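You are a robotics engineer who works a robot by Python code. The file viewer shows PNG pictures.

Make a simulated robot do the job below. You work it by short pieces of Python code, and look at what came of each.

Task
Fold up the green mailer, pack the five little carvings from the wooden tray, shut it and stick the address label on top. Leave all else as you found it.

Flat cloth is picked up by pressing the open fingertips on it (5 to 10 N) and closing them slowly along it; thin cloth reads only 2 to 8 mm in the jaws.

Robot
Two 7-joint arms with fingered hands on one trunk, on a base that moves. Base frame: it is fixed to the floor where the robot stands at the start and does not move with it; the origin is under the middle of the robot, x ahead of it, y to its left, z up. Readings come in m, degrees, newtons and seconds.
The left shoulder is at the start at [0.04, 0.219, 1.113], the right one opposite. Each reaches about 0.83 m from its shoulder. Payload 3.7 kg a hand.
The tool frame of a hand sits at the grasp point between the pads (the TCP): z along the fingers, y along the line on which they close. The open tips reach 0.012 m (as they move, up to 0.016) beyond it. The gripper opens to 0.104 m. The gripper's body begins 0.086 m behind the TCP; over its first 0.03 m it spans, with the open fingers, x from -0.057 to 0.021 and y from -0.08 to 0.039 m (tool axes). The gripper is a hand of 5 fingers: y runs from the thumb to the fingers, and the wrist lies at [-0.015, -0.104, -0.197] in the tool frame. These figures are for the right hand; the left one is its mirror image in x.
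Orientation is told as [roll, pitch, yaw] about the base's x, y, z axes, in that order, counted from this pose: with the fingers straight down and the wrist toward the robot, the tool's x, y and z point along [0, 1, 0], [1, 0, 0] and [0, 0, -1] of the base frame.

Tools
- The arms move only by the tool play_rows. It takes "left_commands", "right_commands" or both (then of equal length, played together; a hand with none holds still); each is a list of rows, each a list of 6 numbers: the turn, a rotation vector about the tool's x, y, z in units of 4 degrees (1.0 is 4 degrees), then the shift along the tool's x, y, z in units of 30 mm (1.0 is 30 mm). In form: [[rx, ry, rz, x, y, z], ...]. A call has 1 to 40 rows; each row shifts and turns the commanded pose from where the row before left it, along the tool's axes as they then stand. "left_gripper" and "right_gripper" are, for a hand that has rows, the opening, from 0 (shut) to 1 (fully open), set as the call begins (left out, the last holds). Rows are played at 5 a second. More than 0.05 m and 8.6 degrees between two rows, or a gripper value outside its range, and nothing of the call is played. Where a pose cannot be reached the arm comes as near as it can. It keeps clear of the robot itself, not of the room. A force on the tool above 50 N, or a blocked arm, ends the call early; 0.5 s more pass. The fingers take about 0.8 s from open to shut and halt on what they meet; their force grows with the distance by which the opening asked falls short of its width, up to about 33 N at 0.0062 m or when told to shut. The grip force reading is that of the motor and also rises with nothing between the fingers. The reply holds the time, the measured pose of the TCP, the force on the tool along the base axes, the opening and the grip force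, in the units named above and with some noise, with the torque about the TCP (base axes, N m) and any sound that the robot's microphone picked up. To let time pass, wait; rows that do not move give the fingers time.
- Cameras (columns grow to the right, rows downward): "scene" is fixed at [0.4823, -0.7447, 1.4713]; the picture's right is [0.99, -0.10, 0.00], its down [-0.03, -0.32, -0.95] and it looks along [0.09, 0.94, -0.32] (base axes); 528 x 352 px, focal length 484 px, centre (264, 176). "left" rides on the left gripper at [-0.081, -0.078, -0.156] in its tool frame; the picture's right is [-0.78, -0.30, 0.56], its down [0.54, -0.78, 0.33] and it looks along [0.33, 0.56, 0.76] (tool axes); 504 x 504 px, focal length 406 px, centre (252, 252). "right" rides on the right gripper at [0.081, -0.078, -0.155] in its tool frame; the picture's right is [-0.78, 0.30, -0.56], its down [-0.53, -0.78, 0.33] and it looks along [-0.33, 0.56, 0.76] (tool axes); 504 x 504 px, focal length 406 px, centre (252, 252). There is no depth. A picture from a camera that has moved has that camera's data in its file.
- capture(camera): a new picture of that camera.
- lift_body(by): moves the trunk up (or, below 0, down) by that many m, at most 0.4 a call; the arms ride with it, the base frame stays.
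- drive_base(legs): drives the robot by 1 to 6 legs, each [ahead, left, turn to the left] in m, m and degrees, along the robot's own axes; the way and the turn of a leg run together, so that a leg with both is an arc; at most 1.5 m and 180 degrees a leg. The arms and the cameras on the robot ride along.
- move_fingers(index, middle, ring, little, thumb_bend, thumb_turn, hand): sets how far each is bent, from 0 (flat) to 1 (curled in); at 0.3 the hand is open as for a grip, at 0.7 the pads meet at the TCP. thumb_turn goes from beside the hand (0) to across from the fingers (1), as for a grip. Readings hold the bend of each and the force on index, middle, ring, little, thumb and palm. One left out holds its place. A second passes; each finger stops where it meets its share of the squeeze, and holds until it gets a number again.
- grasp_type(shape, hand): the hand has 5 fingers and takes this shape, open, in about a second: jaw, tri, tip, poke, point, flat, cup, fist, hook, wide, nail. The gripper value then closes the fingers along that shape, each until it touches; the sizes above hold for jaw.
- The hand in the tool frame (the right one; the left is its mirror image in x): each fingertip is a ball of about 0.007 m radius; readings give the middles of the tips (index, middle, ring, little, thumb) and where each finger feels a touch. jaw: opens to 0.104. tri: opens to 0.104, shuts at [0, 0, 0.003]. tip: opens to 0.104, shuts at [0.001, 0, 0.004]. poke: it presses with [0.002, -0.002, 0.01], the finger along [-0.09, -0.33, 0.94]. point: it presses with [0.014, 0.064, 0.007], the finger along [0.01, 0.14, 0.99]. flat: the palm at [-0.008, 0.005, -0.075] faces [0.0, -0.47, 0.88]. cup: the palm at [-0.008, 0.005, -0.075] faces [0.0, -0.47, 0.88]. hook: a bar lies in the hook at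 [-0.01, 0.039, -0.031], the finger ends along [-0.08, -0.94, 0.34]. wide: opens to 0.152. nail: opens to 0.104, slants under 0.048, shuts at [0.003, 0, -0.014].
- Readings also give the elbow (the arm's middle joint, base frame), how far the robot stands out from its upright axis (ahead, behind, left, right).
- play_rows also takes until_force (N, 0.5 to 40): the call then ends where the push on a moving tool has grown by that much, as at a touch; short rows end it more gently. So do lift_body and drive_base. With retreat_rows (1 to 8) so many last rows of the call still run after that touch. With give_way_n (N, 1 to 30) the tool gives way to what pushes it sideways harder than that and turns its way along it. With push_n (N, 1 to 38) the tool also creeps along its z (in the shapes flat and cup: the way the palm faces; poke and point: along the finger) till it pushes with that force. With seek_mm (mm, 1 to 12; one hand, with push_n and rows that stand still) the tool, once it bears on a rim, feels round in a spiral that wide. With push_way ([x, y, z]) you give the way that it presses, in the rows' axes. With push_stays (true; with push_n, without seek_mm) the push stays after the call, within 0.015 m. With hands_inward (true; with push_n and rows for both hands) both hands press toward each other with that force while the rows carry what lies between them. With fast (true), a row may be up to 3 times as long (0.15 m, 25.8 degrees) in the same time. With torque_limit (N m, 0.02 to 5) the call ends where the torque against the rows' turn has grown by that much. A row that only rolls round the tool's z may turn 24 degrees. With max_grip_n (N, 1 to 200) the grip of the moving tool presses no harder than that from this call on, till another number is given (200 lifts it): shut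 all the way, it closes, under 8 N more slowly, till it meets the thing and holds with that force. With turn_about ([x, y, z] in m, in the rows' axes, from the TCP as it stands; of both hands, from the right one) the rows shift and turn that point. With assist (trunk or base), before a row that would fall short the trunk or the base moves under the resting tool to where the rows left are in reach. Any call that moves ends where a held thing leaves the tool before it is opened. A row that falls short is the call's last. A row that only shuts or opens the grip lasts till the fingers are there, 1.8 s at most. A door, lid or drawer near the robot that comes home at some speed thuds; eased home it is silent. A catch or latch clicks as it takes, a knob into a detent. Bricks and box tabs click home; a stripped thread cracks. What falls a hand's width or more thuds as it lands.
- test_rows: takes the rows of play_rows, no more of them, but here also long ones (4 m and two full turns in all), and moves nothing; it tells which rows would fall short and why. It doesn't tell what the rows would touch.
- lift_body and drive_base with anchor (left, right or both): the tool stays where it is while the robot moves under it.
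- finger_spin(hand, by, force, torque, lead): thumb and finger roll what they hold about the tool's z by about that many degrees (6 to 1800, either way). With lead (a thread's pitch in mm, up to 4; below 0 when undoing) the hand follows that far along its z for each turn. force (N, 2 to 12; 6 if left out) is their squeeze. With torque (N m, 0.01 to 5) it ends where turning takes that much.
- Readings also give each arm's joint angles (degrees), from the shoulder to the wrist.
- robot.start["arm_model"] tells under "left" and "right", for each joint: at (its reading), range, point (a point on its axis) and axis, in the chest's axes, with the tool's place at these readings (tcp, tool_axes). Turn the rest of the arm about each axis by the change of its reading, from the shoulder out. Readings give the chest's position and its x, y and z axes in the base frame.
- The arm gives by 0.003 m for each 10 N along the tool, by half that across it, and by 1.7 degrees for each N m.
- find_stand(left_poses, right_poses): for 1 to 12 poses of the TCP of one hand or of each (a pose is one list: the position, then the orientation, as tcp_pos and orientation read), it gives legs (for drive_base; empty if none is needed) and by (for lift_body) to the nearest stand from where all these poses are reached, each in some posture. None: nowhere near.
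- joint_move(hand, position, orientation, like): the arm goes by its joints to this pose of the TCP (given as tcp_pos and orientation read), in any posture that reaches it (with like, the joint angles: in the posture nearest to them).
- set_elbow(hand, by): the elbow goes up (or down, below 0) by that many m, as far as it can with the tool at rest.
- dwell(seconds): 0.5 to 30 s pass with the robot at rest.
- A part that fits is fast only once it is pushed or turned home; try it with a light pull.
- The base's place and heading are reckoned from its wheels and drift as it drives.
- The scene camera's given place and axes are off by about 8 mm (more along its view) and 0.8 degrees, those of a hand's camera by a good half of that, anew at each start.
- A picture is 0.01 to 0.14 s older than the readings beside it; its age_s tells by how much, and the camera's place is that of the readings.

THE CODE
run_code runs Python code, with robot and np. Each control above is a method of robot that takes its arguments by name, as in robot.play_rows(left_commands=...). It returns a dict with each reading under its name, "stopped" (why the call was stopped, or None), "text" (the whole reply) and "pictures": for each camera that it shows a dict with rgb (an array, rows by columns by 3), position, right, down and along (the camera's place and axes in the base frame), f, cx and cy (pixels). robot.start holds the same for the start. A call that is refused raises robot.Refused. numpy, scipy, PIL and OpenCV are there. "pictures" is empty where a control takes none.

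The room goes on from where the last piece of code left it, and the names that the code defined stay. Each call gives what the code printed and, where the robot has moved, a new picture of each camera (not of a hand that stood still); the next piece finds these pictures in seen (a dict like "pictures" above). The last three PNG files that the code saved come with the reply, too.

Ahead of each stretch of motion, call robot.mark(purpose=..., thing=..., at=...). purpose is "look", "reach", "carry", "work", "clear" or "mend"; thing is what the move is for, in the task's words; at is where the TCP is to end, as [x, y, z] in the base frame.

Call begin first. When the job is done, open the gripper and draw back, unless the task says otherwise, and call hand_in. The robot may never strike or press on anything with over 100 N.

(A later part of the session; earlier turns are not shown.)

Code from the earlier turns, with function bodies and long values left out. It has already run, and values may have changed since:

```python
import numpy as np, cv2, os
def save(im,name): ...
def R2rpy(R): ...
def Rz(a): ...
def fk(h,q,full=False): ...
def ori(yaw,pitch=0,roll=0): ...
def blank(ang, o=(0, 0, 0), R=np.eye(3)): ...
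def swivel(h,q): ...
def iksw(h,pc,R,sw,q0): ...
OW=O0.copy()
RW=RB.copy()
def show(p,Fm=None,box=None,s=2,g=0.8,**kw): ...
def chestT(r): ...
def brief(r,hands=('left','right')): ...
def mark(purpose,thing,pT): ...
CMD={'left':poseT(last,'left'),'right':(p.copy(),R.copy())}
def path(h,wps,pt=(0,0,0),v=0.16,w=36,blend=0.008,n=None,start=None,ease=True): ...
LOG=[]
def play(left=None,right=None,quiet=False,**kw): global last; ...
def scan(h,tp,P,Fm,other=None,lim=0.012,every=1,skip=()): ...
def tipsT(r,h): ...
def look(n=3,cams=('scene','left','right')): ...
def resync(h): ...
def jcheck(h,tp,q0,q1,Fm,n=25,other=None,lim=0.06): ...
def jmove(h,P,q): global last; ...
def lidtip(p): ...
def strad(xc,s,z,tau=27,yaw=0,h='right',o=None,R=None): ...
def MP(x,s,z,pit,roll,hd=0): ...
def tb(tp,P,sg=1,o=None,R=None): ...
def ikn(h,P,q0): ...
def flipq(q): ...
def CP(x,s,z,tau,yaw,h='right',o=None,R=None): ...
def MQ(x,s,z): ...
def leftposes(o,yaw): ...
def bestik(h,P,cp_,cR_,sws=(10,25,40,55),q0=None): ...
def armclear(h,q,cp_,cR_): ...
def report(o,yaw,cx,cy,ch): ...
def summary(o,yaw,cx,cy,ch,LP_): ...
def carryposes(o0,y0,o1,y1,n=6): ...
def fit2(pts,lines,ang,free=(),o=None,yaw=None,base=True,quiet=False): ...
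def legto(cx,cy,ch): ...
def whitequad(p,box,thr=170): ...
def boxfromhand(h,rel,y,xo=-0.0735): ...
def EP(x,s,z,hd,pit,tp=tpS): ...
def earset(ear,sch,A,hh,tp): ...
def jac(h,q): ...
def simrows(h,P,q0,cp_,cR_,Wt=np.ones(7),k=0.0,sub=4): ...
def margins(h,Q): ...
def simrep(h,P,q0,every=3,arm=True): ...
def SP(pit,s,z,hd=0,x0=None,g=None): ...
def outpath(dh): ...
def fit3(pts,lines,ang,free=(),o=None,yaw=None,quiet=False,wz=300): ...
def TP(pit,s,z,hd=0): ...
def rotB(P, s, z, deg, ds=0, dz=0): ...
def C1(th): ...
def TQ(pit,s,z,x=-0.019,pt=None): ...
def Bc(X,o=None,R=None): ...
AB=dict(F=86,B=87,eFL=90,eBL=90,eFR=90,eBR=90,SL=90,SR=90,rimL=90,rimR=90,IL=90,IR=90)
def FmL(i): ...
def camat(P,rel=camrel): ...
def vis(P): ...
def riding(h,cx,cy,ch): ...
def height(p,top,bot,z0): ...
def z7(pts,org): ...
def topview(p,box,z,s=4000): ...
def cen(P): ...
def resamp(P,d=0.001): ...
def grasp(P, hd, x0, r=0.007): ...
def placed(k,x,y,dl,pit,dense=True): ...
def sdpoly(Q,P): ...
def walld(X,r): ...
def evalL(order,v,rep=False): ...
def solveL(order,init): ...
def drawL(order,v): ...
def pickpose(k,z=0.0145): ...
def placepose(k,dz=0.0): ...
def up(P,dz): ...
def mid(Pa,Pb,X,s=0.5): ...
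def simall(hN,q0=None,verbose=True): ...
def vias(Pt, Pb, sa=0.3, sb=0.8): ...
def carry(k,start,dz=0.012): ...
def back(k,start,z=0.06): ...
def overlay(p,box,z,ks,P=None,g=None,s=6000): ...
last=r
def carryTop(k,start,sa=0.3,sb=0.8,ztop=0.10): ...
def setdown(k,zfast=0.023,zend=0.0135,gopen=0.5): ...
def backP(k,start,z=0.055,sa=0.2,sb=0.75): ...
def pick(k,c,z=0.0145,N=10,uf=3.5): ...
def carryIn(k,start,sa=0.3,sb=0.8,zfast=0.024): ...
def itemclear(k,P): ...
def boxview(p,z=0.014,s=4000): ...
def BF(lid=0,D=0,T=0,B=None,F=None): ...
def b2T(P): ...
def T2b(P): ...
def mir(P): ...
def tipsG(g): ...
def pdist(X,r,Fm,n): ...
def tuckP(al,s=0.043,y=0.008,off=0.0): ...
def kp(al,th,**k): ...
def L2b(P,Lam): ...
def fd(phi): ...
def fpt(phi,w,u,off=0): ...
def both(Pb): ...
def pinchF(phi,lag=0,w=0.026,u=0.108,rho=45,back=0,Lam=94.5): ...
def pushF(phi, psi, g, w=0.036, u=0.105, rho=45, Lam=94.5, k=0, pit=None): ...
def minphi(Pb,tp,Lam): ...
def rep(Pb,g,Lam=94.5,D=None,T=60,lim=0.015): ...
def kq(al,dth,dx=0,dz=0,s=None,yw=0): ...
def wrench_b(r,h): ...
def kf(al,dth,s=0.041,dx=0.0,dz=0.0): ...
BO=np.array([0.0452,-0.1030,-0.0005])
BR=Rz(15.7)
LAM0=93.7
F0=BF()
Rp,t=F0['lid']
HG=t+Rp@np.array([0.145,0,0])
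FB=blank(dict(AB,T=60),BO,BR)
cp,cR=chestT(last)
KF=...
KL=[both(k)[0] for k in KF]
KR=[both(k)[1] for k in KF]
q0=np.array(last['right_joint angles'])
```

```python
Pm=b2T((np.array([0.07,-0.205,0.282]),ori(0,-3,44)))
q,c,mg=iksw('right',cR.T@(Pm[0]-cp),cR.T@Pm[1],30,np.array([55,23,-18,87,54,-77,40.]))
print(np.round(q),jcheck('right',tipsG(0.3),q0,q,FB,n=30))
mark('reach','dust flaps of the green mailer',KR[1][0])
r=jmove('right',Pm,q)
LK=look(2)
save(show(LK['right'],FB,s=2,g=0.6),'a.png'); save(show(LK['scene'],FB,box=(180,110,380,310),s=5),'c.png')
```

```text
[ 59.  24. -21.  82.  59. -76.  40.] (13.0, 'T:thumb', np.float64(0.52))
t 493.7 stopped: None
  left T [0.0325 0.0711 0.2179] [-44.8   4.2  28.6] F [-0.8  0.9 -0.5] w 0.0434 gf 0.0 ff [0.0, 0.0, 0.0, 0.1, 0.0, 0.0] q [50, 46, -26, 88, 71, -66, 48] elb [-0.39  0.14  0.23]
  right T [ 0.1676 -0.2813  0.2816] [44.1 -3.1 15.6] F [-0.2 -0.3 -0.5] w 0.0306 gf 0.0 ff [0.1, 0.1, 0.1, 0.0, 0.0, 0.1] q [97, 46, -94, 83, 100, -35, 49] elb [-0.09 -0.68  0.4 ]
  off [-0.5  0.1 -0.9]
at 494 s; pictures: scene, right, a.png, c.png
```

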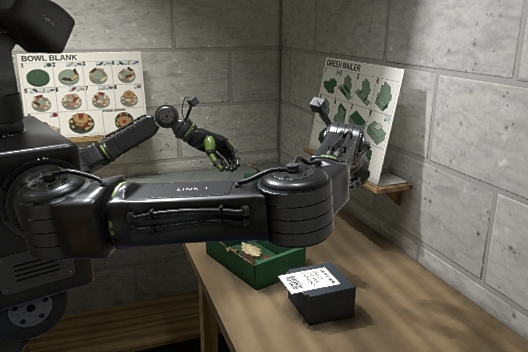

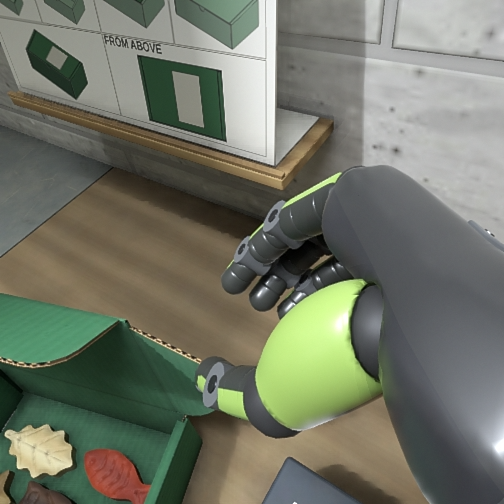

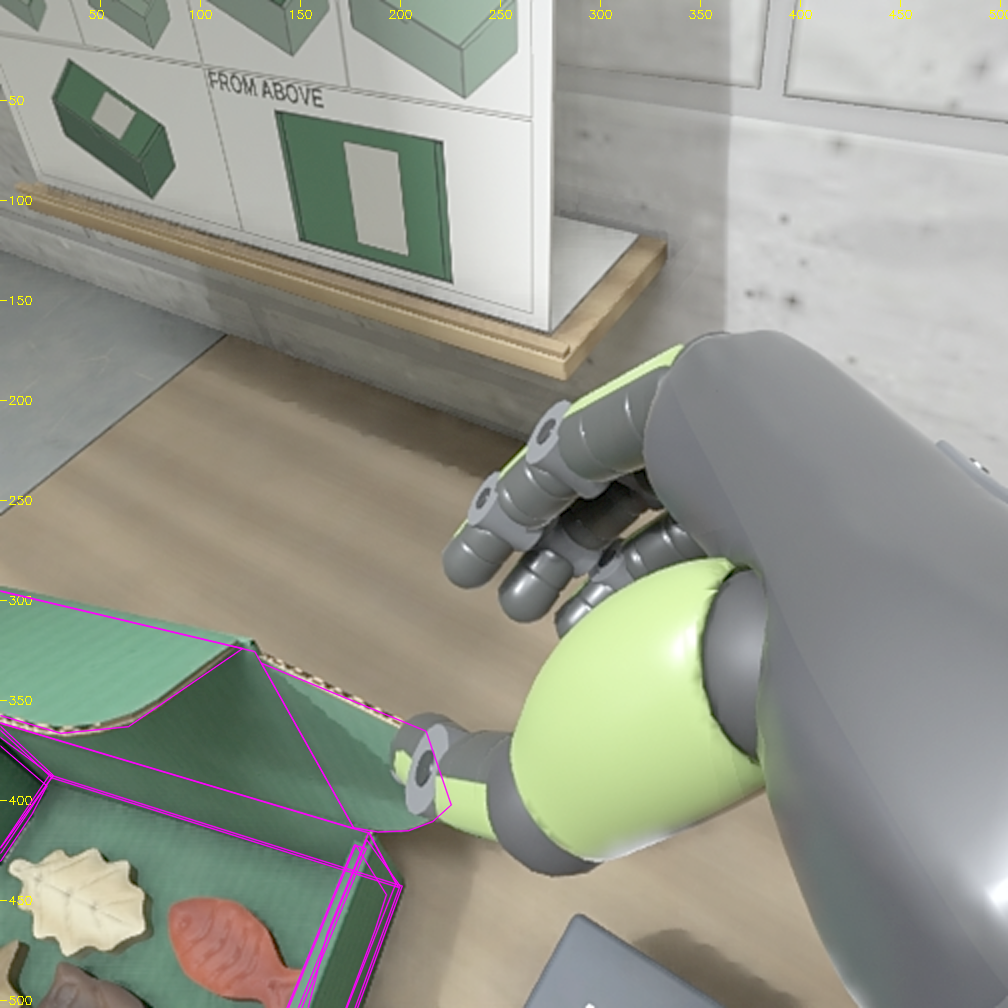

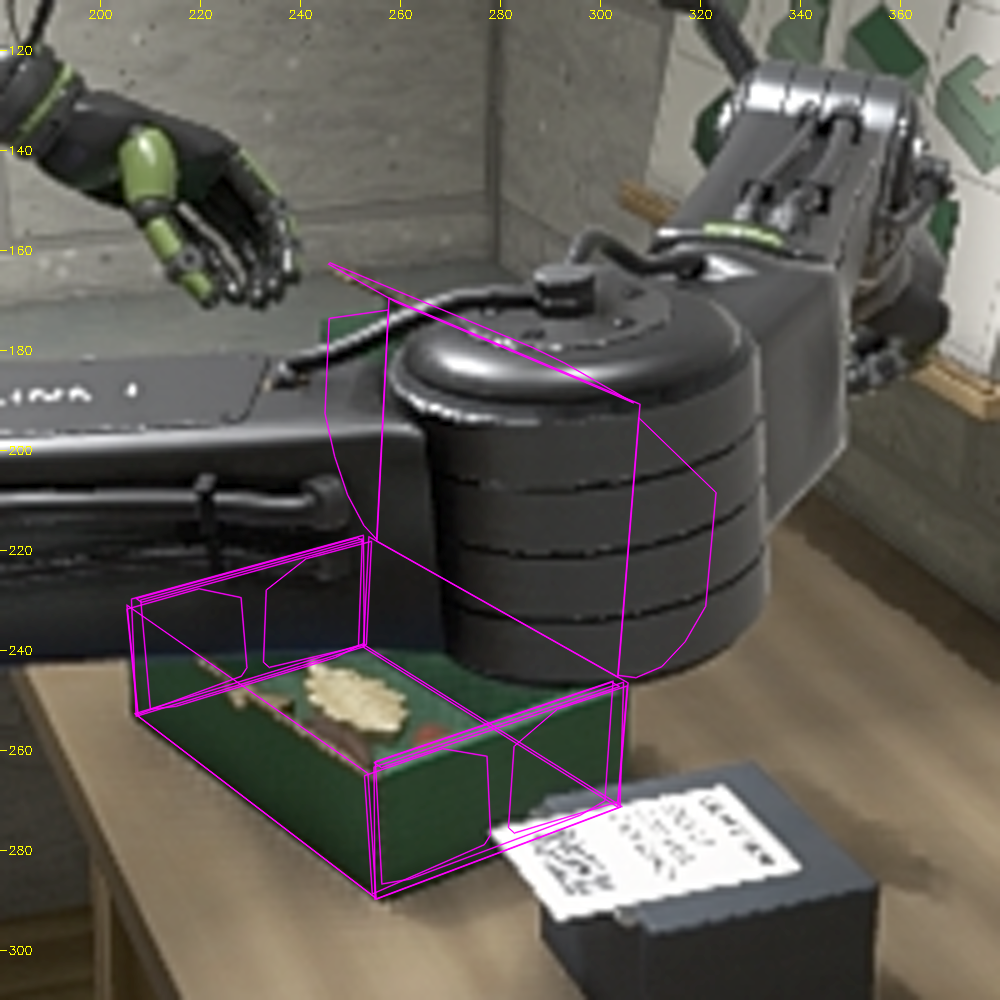

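```python
cp,cR=chestT(last); print(armclear('right',q,cp,cR))
E=armclear('right',q,cp,cR)[2]; e0=((np.array(last['right_elbow'])-OW)@RW); print(e0)
r=robot.set_elbow(hand='right',by=float(E[2]+0.01-e0[2])); last=r; LOG.append(r); brief(r)
resync('right'); resync('left'); cp,cR=chestT(last)
print(swivel('right',np.array(last['right_joint angles'])))
Qs=simrep('right',[CMD['right']]+KR,last['right_joint angles'],every=1)
```

```text
('table', 175, array([-0.09, -0.59,  0.23]))
[-0.0945 -0.6806  0.3951]
t 495.9 stopped: None
  left T [0.0324 0.0712 0.2179] [-44.8   4.2  28.6] F [ 0.   0.1 -0.7] w 0.0434 gf 0.1 ff [0.1, 0.0, 0.1, 0.1, 0.0, 0.1] q [50, 46, -26, 88, 71, -66, 48] elb [-0.39  0.14  0.23]
  right T [ 0.1674 -0.2811  0.2819] [44.2 -3.  15.5] F [ 0.4 -0.2  0.3] w 0.0306 gf 0.1 ff [0.0, 0.1, 0.0, 0.0, 0.1, 0.0] q [60, 28, -27, 83, 63, -72, 43] elb [-0.09 -0.6   0.24]
36.987238591572485
   0 [60, 28, -27, 83, 63, -72, 43] m 43 err 2 ('table', 183, array([-0.09, -0.6 ,  0.24]))
   1 [59, 22, -30, 72, 62, -69, 41] m 45 err 0 ('table', 171, array([-0.09, -0.57,  0.23]))
   2 [56, 19, -32, 72, 58, -64, 43] m 42 err 0 ('label', 143, array([-0.1 , -0.55,  0.21]))
   3 [51, 19, -35, 88, 32, -69, 75] m 42 err 0 ('table', 129, array([-0.11, -0.56,  0.18]))
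   4 [50, 13, -39, 94, 10, -83, 97] m 32 err 0 ('table', 118, array([-0.12, -0.52,  0.17]))
   5 [51, 6, -43, 92, -4, -94, 109] m 21 err 0 ('table', 119, array([-0.13, -0.49,  0.17]))
   6 [47, 8, -44, 100, -2, -95, 107] m 20 err 0 ('table', 107, array([-0.13, -0.5 ,  0.16]))
   7 [46, 12, -42, 104, 6, -90, 101] m 25 err 0 ('table', 103, array([-0.13, -0.52,  0.16]))
   8 [45, 18, -38, 105, 21, -79, 88] m 36 err 0 ('table', 105, array([-0.13, -0.56,  0.16]))
   9 [46, 23, -36, 100, 39, -70, 72] m 44 err 0 ('table', 115, array([-0.13, -0.58,  0.17]))
   10 [48, 24, -36, 94, 52, -67, 58] m 47 err 0 ('table', 124, array([-0.12, -0.59,  0.18]))
   11 [48, 25, -35, 94, 53, -67, 58] m 48 err 0 ('table', 125, array([-0.12, -0.59,  0.18]))
   12 [40, 28, -35, 104, 47, -61, 59] m 40 err 0 ('table', 106, array([-0.15, -0.62,  0.16]))
   13 [32, 30, -35, 110, 39, -53, 59] m 34 err 0 ('table', 96, array([-0.18, -0.64,  0.13]))
   14 [24, 31, -35, 113, 32, -45, 58] m 31 err 0 ('table', 97, array([-0.21, -0.65,  0.12]))
   15 [19, 31, -35, 112, 27, -39, 56] m 32 err 0 ('label', 92, array([-0.23, -0.65,  0.11]))
   15 [19, 31, -35, 112, 27, -39, 56] m 32 err 0 ('label', 92, array([-0.23, -0.65,  0.11]))
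at 496 s; pictures: scene
```

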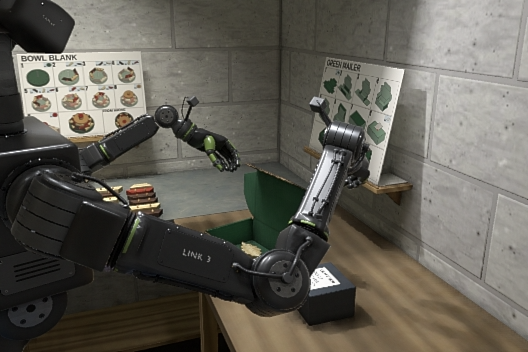

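```python
PT=np.array([0,-0.002,0.0035])
kb=pinchF(0,back=0.05,Lam=LAM0); k0=pinchF(0,Lam=LAM0)
PL=path('left',[both(kb)[0],both(k0)[0]],v=0.09,w=25,blend=0.012); PR=path('right',[both(kb)[1],both(k0)[1]],v=0.09,w=25,blend=0.012)
N=max(len(PL),len(PR))-1
PL=path('left',[both(kb)[0],both(k0)[0]],n=N,blend=0.012); PR=path('right',[both(kb)[1],both(k0)[1]],n=N,blend=0.012)
print(N); scan('left',tipsG(0.42)*[-1,1,1],PL,FB,lim=0.012); print(); scan('right',tipsG(0.42),PR,FB,lim=0.012)
mark('reach','dust flaps of the green mailer',PR[-1][0])
r=play(left=PL,right=PR,left_gripper=0.42,right_gripper=0.42)
LK=look(2)
save(show(LK['right'],FB,s=2,g=0.6),'a.png'); save(show(LK['left'],FB,s=2,g=0.6),'b.png')
```

```text
10

t 499.1 stopped: None
  left T [0.0939 0.0524 0.1777] [-45.1   3.7  15.5] F [-0.2 -0.1 -1. ] w 0.0434 gf 0.1 ff [0.0, 0.2, 0.0, 0.1, 0.0, 0.0] q [59, 32, -29, 61, 78, -67, 20] elb [-0.32  0.1   0.24]
  right T [ 0.1674 -0.2107  0.179 ] [44.8  3.8 15.8] F [-0.2  0.6 -0.8] w 0.0408 gf 0.0 ff [0.1, 0.1, 0.0, 0.0, 0.1, 0.0] q [56, 19, -32, 72, 58, -64, 42] elb [-0.1  -0.55  0.21]
  > left joints allow a turn about the tool's z of: [40.0, -80.0]
  > right joints allow a turn about the tool's z of: [80.0, -70.0]
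  off plan left [-0.7  0.2 -0.7] 0.2
  off plan right [-0.9 -1.   0.6] 0.3
at 499 s; pictures: scene, right, left, a.png, b.png
```

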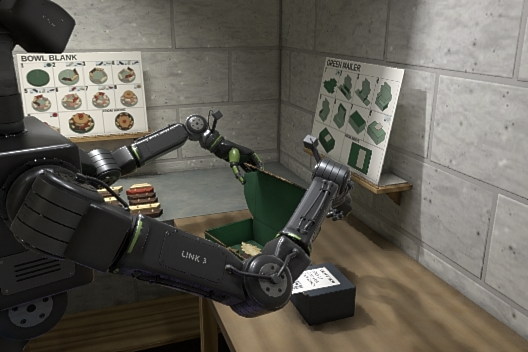

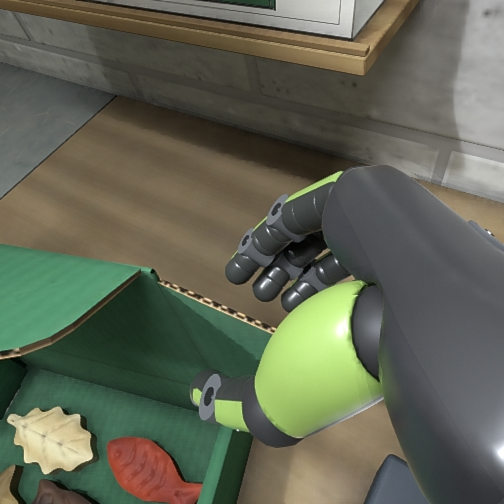

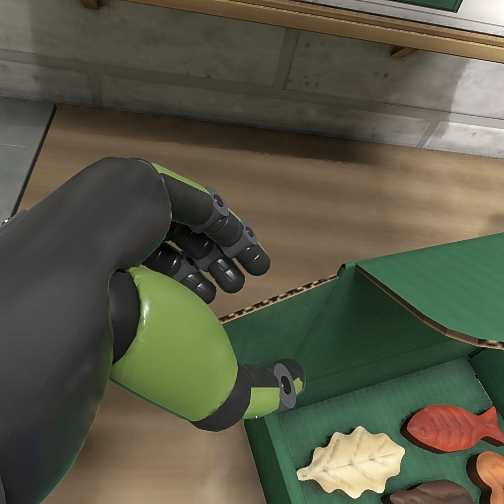

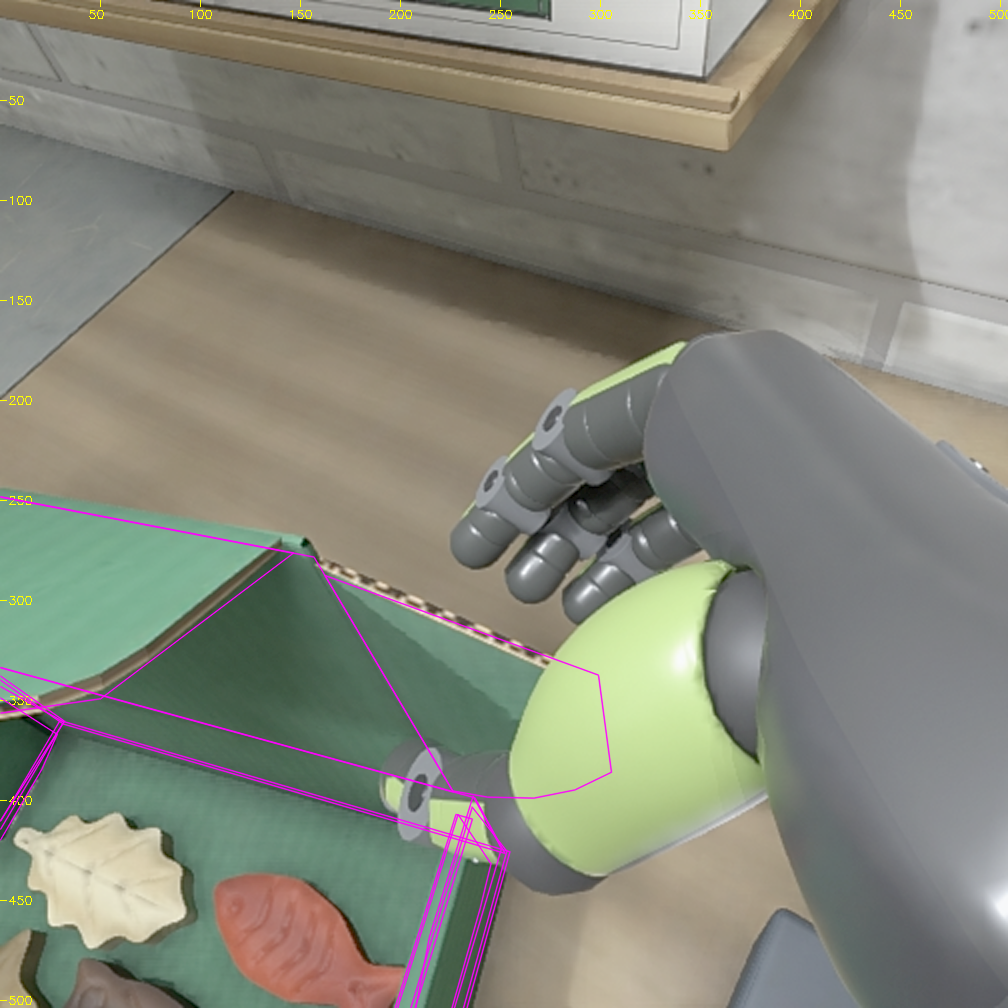

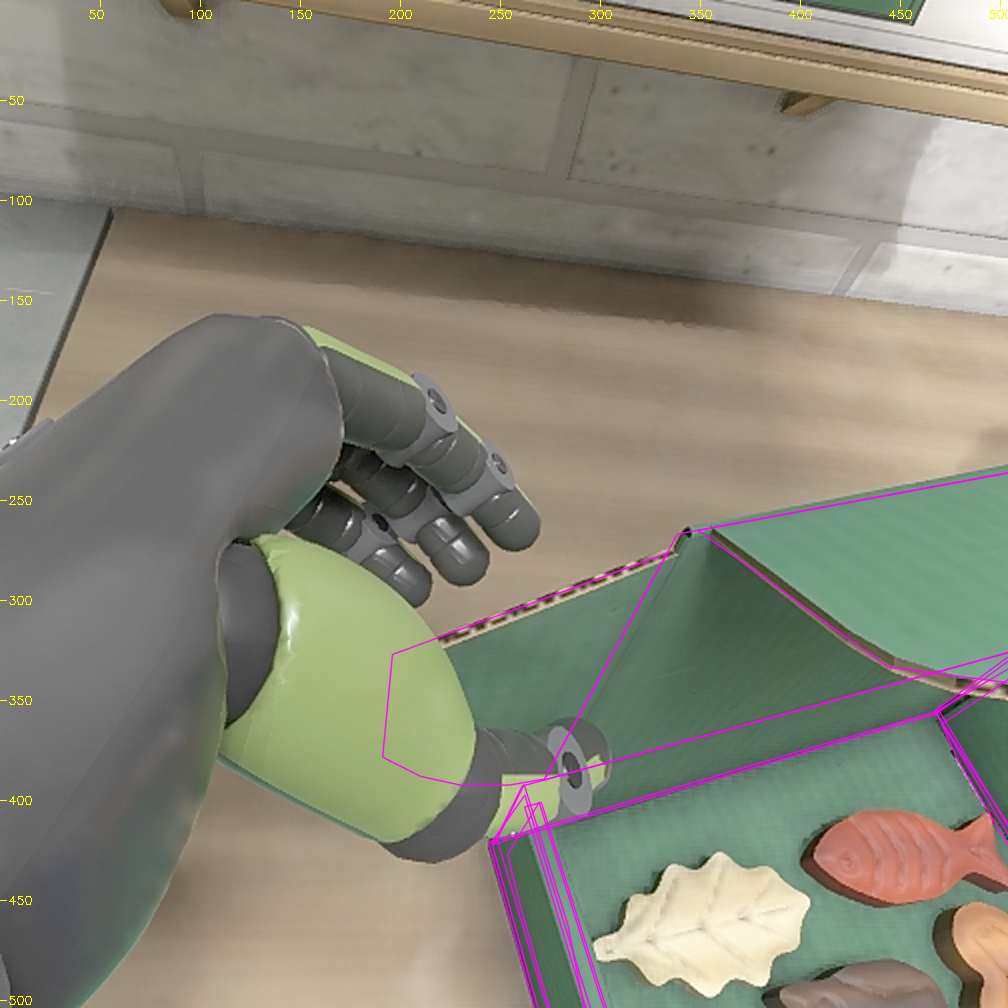

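```python
def dn(Pb,dz): return (Pb[0]+np.array([0,0,dz]),Pb[1])
ks=[dn(pinchF(6,lag=8,Lam=LAM0),-0.001),dn(pinchF(20,lag=9,Lam=LAM0),-0.002),dn(pinchF(35,lag=7,Lam=LAM0),-0.002),dn(pinchF(50,lag=4,Lam=LAM0),-0.002)]
mark('work','dust flaps of the green mailer',both(ks[-1])[1][0])
r=play(left=[CMD['left']]*5,right=[CMD['right']]*5,left_gripper=0.0,right_gripper=0.0,max_grip_n=200)
PL=path('left',[both(k)[0] for k in ks],pt=PT,w=22); N=len(PL)-1; PR=path('right',[both(k)[1] for k in ks],pt=PT,n=N)
r=play(left=PL,right=PR)
for h in ('left','right'): print(h,wrench_b(last,h))
LK=look(2); Fm=blank(dict(AB,T=60,DL=50,DR=50),BO,BR)
save(show(LK['right'],Fm,s=2,g=0.6),'a.png'); save(show(LK['left'],Fm,s=2,g=0.6),'b.png'); save(show(LK['scene'],Fm,box=(180,110,380,310),s=5),'c.png')
```

```text
t 501.9 stopped: None
  left T [0.0939 0.0527 0.1774] [-45.2   3.6  15.4] F [-0.2 -0.   0.6] w 0.0 gf 33.7 ff [16.4, 11.6, 4.8, 0.0, 31.9, 0.0] q [58, 32, -29, 61, 78, -67, 20] elb [-0.32  0.11  0.24]
  right T [ 0.1677 -0.2111  0.1785] [44.8  3.8 15.8] F [-0.7  0.4  0.1] w 0.0 gf 32.7 ff [18.3, 8.3, 3.8, 0.0, 30.1, 0.0] q [56, 19, -32, 72, 58, -64, 42] elb [-0.1  -0.55  0.21]
  > left_mean force: [-0.02, -0.09, 0.12]
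  > left_touch: [[-0.0072, 0.0026, 0.0032], [0.0068, 0.0009, 0.0038], [0.0271, -0.0025, -0.0002], -, [-0.0007, -0.0017, 0.0028]]
  > right_mean force: [0.08, 0.12, 0.02]
  > right_touch: [[0.0058, 0.003, 0.0048], [-0.0088, 0.0011, 0.0027], [-0.0273, -0.0008, 0.0], -, [-0.0005, -0.0015, 0.0018]]
  > left joints allow a turn about the tool's z of: [40.0, -80.0]
  > right joints allow a turn about the tool's z of: [80.0, -70.0]
  off plan left [-0.7  0.5 -1. ] 0.3
  off plan right [-0.6 -1.4  0.1] 0.3
t 505.3 stopped: None
  left T [0.0764 0.0345 0.1806] [-42.4   2.1  69.3] F [ 0.4 -3.8  3.8] w 0.0 gf 33.4 ff [12.1, 9.7, 7.9, 0.0, 34.6, 0.0] q [48, 31, -36, 100, 16, -82, 102] elb [-0.34  0.09  0.19]
  right T [ 0.1433 -0.2072  0.1806] [ 41.9   1.7 -37.8] F [-0.1  5.1  2. ] w 0.0 gf 33.3 ff [15.0, 8.0, 8.6, 0.1, 34.5, 0.0] q [52, 9, -44, 92, -1, -93, 109] elb [-0.12 -0.5   0.18]
  > left_touch: [[-0.005, 0.0007, 0.0028], [0.0131, -0.0004, 0.0032], [0.0273, 0.0001, -0.0003], -, [0.0008, -0.0025, 0.0031]]
  > right_touch: [[0.0063, 0.0023, 0.004], [-0.0111, 0.0023, 0.0035], [-0.0271, 0.0034, 0.0006], -, [0.0014, -0.0014, 0.0023]]
  > left joints allow a turn about the tool's z of: [80.0, -100.0]
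  > right joints allow a turn about the tool's z of: [90.0, -360.0]
  off plan left [ 1.2 -3.1  2.7] 0.6
  off plan right [-0.8  0.3  2.7] 0.8
left (array([-0.6646, -3.7694,  3.8   ]), array([ 0.1388, -0.0796, -0.23  ]), array([0.0672, 0.124 , 0.1801]))
right (array([1.3118, 4.8969, 2.    ]), array([-0.2072, -0.0194,  0.22  ]), array([ 0.0662, -0.1268,  0.1801]))
at 505 s; pictures: scene, right, left, a.png, b.png, c.png
```

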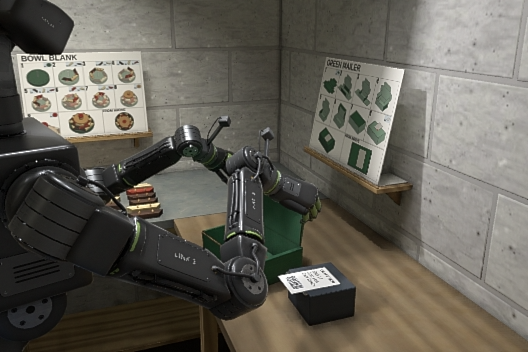

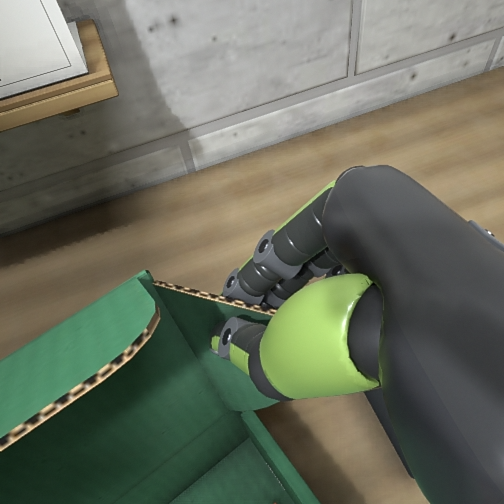

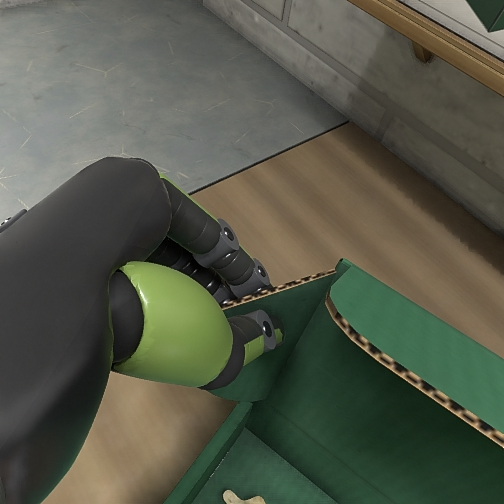

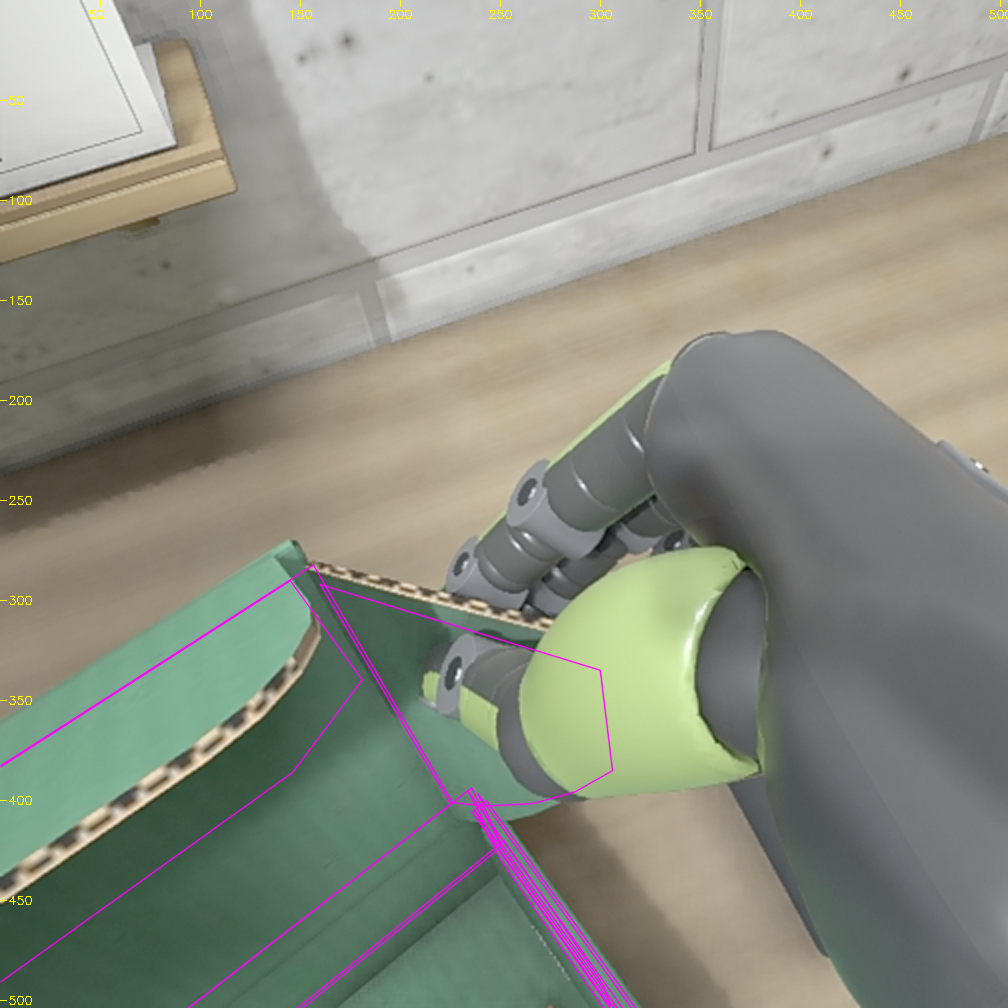

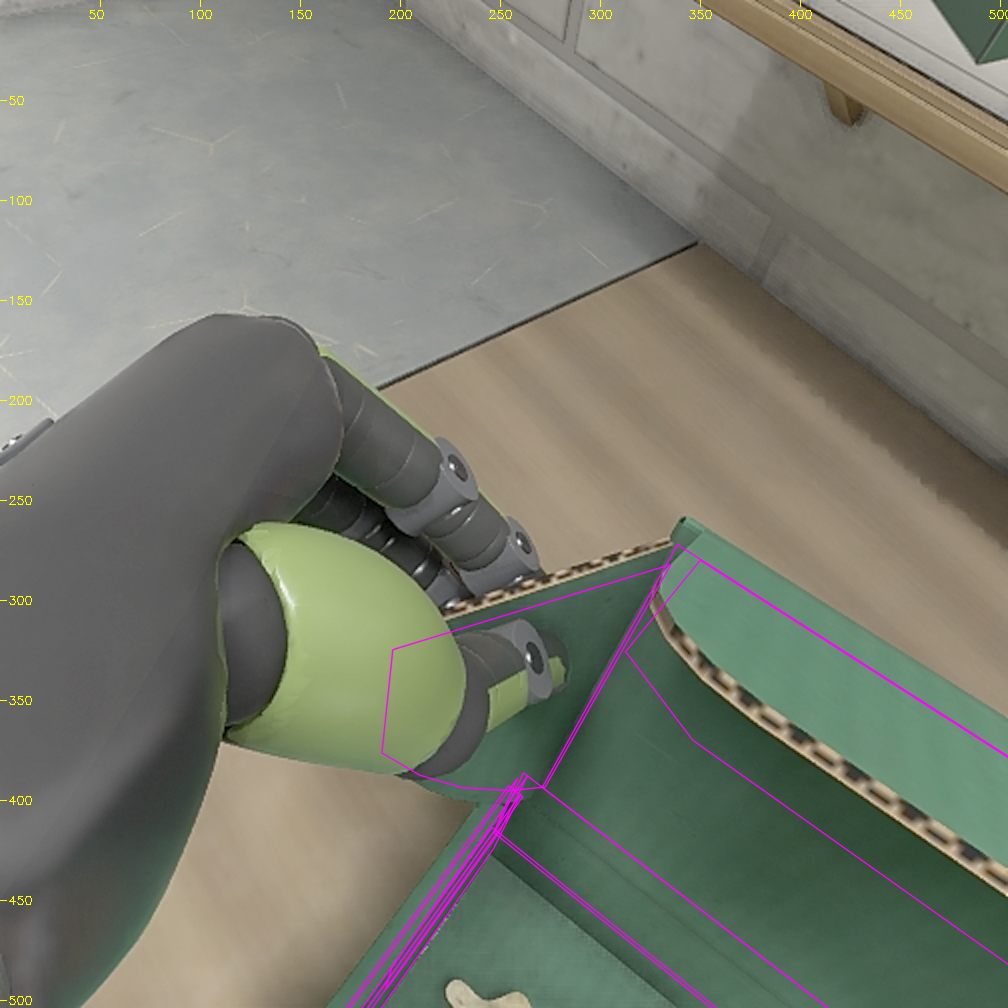

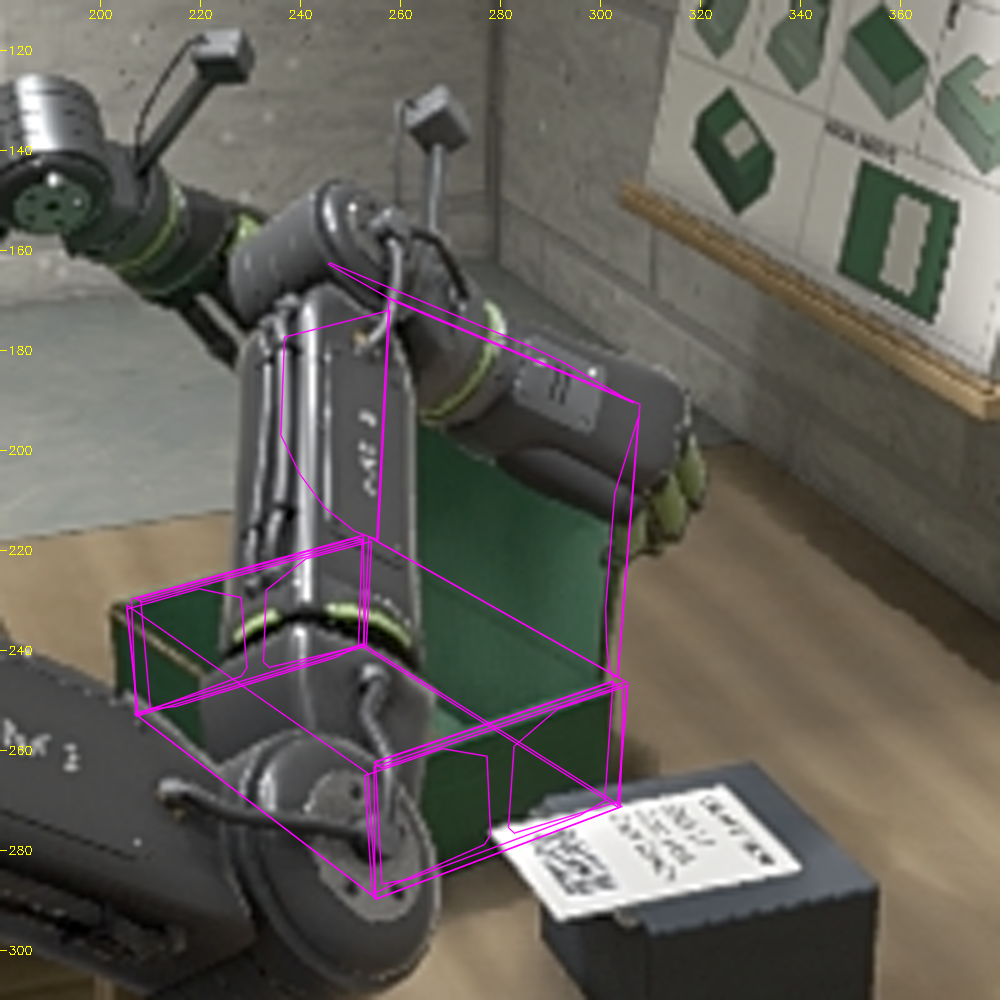

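```python
S=LK['scene']; Lc_=LK['left']; Rc_=LK['right']
save(show(Rc_,None,box=(100,260,340,504),s=5,g=0.55),'a.png'); save(show(Lc_,None,box=(150,250,400,504),s=5,g=0.55),'b.png')
```

```text
at 505 s; pictures: a.png, b.png
```

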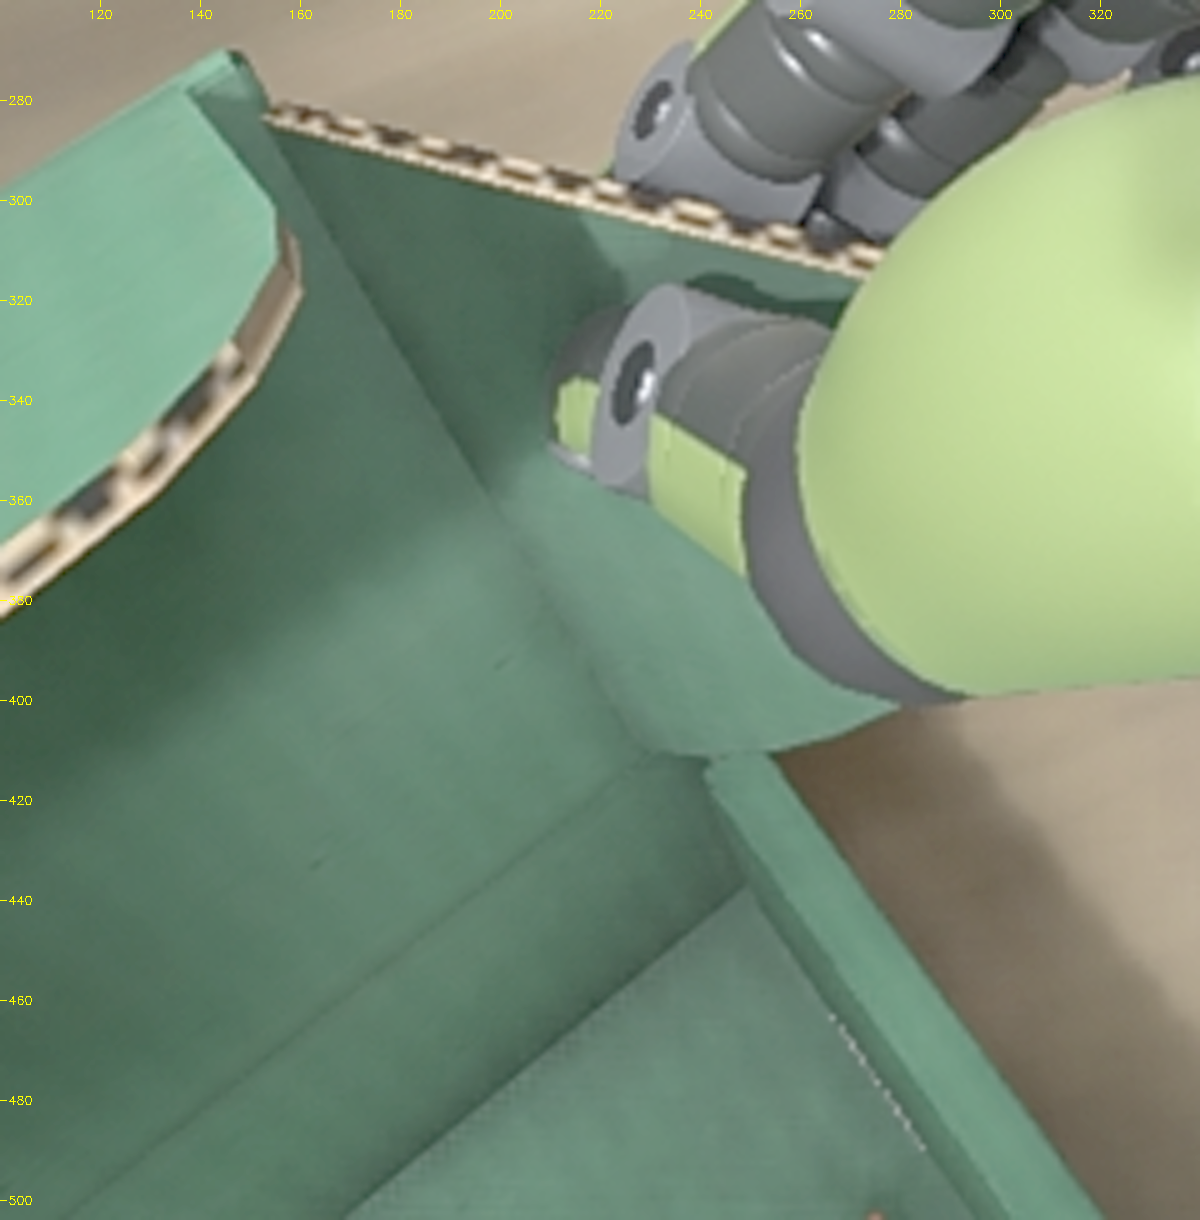

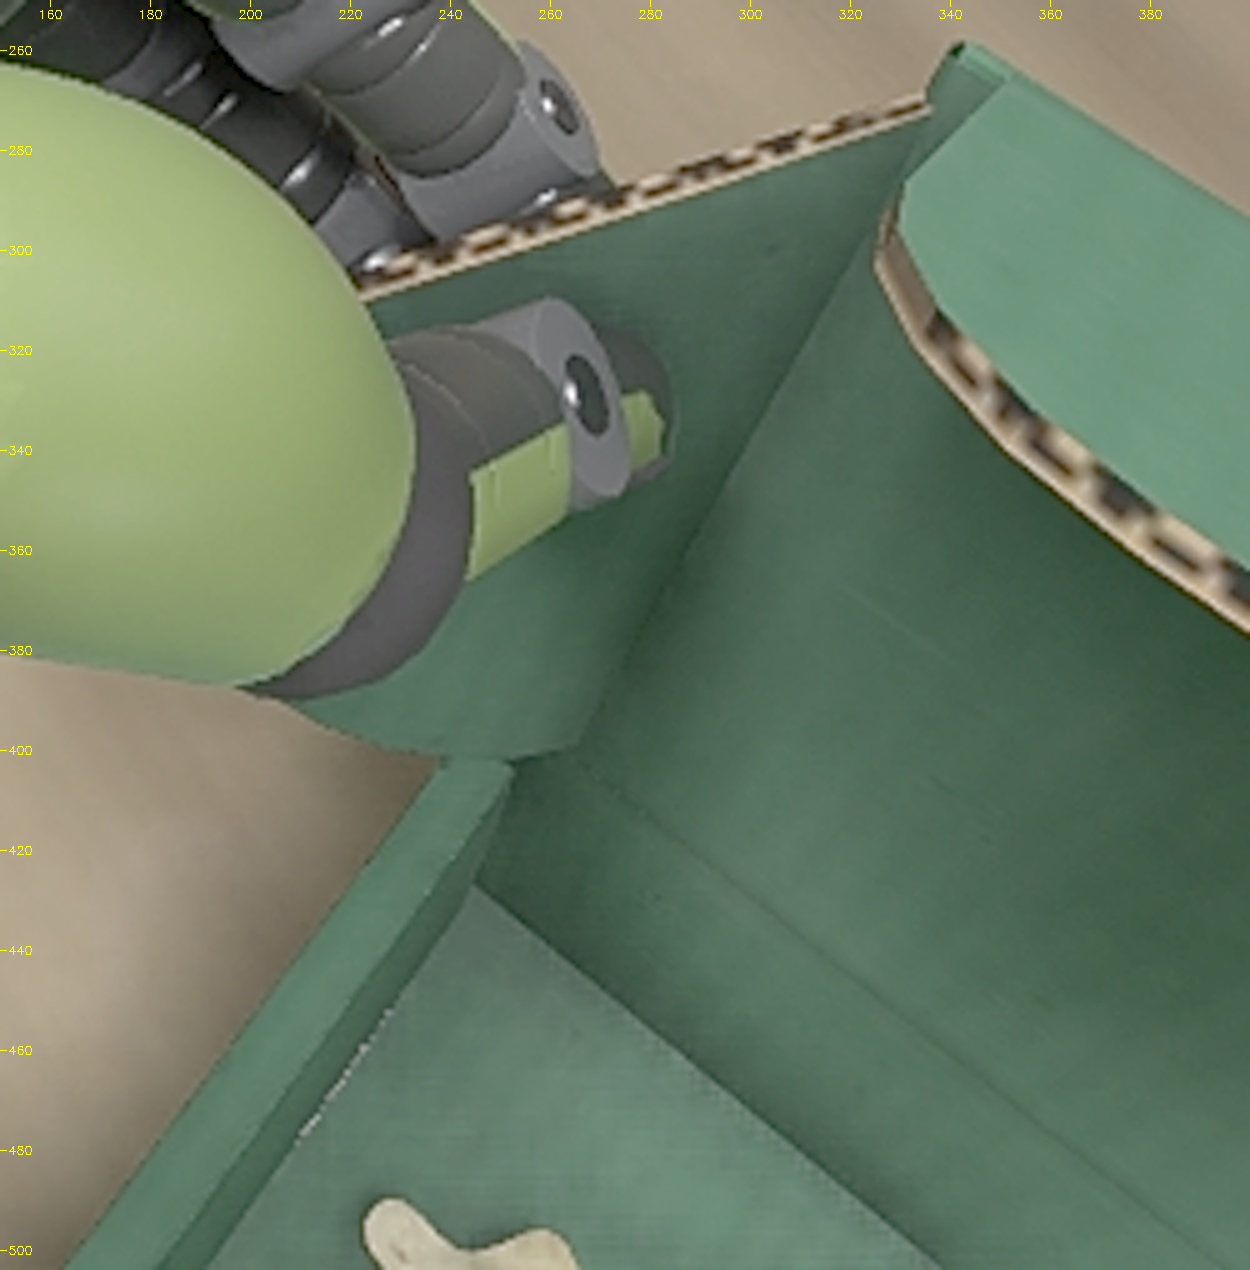

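```python
pts=[(Rc_,'DR',(0.283,-0.1075),(154,283)),(Rc_,'lid',(0.145,-0.1075,0.001),(229,411)),(Rc_,'base',(0.075,-0.1095,0.001),(249.5,437)),
     (Lc_,'DL',(0.283,0.1075),(335.5,270.5)),(Lc_,'lid',(0.145,0.1075,0.001),(265,400)),(Lc_,'base',(0.075,0.1095,0.001),(245,426.5)),(S,'F',(-0.144,0.1155),(202.4,231.4))]
lines=[(Rc_,'DR',(0.283,-0.1075),(0.263,-0.166),[(200,294),(270,312)]),(Lc_,'DL',(0.283,0.1075),(0.263,0.166),[(230,304.5),(300,281.5)]),
       (Rc_,'lid',(0.145,-0.1,0.001),(0.145,0.1,0.001),[(116,500),(180,449)]),(Lc_,'lid',(0.145,-0.1,0.001),(0.145,0.1,0.001),[(310,436),(390,499)]),
       (Rc_,'base',(0.075,-0.1,0.001),(0.075,0.1,0.001),[(172,502)]),(Lc_,'base',(0.075,-0.1,0.001),(0.075,0.1,0.001),[(336,502)]),
       (Rc_,'base',(0.05,-0.1095,0.001),(-0.05,-0.1095,0.001),[(285,490)]),(Lc_,'base',(0.05,0.1095,0.001),(-0.05,0.1095,0.001),[(210,478)]),
       (Rc_,'T',(0.353,-0.08),(0.353,0.08),[(20,429),(100,375)]),(Lc_,'T',(0.353,-0.08),(0.353,0.08),[(400,371),(480,427)])]
a,oo,RR=fit3(pts,lines,dict(AB,lid=-4,T=60,DL=52,DR=52),free=('lid','T','B','DL','DR'),wz=100)
Fm=blank(a,oo,RR)
save(show(Rc_,Fm,box=(100,260,340,504),s=4,g=0.55),'a.png'); save(show(Lc_,Fm,box=(150,250,400,504),s=4,g=0.55),'b.png')
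for h,n in (('left','DL'),('right','DR')):
    Rp,t=Fm[n]; Lc=(tipsT(last,h)-t)@Rp; print(h,'tips u,w,n',np.round(np.c_[Lc[:,0]-0.145,abs(Lc[:,1])-0.1075,Lc[:,2]],4))
```

```text
fit o [ 0.0359 -0.1045  0.0042] yaw,pitch,roll [16.1 -1.2  0.1] {'lid': -3.1, 'T': 60.4, 'B': 84.2, 'DL': 51.0, 'DR': 47.4} res [-1.6 -0.1  0.3 -1.6 -1.1 -0.5  0.3  0.7 -2.   0.4 -0.2  1.9 -1.3 -0.3 -0.6  0.2 -0.3  0.8 -0.2 -0.2  0.5 -0.4 -1.  -0.1  0.5  0.4  2.   1.2 -1.  -2.2]
left tips u,w,n [[ 0.1065  0.0181 -0.0061]
 [ 0.0928  0.0301 -0.0062]
 [ 0.0835  0.0428 -0.0052]
 [ 0.0807  0.0623 -0.003 ]
 [ 0.1015  0.021   0.0058]]
right tips u,w,n [[ 0.1058  0.023  -0.0068]
 [ 0.0947  0.0337 -0.007 ]
 [ 0.0834  0.047  -0.0077]
 [ 0.0814  0.0667 -0.0008]
 [ 0.1021  0.0261  0.0054]]
at 505 s; pictures: a.png, b.png
```

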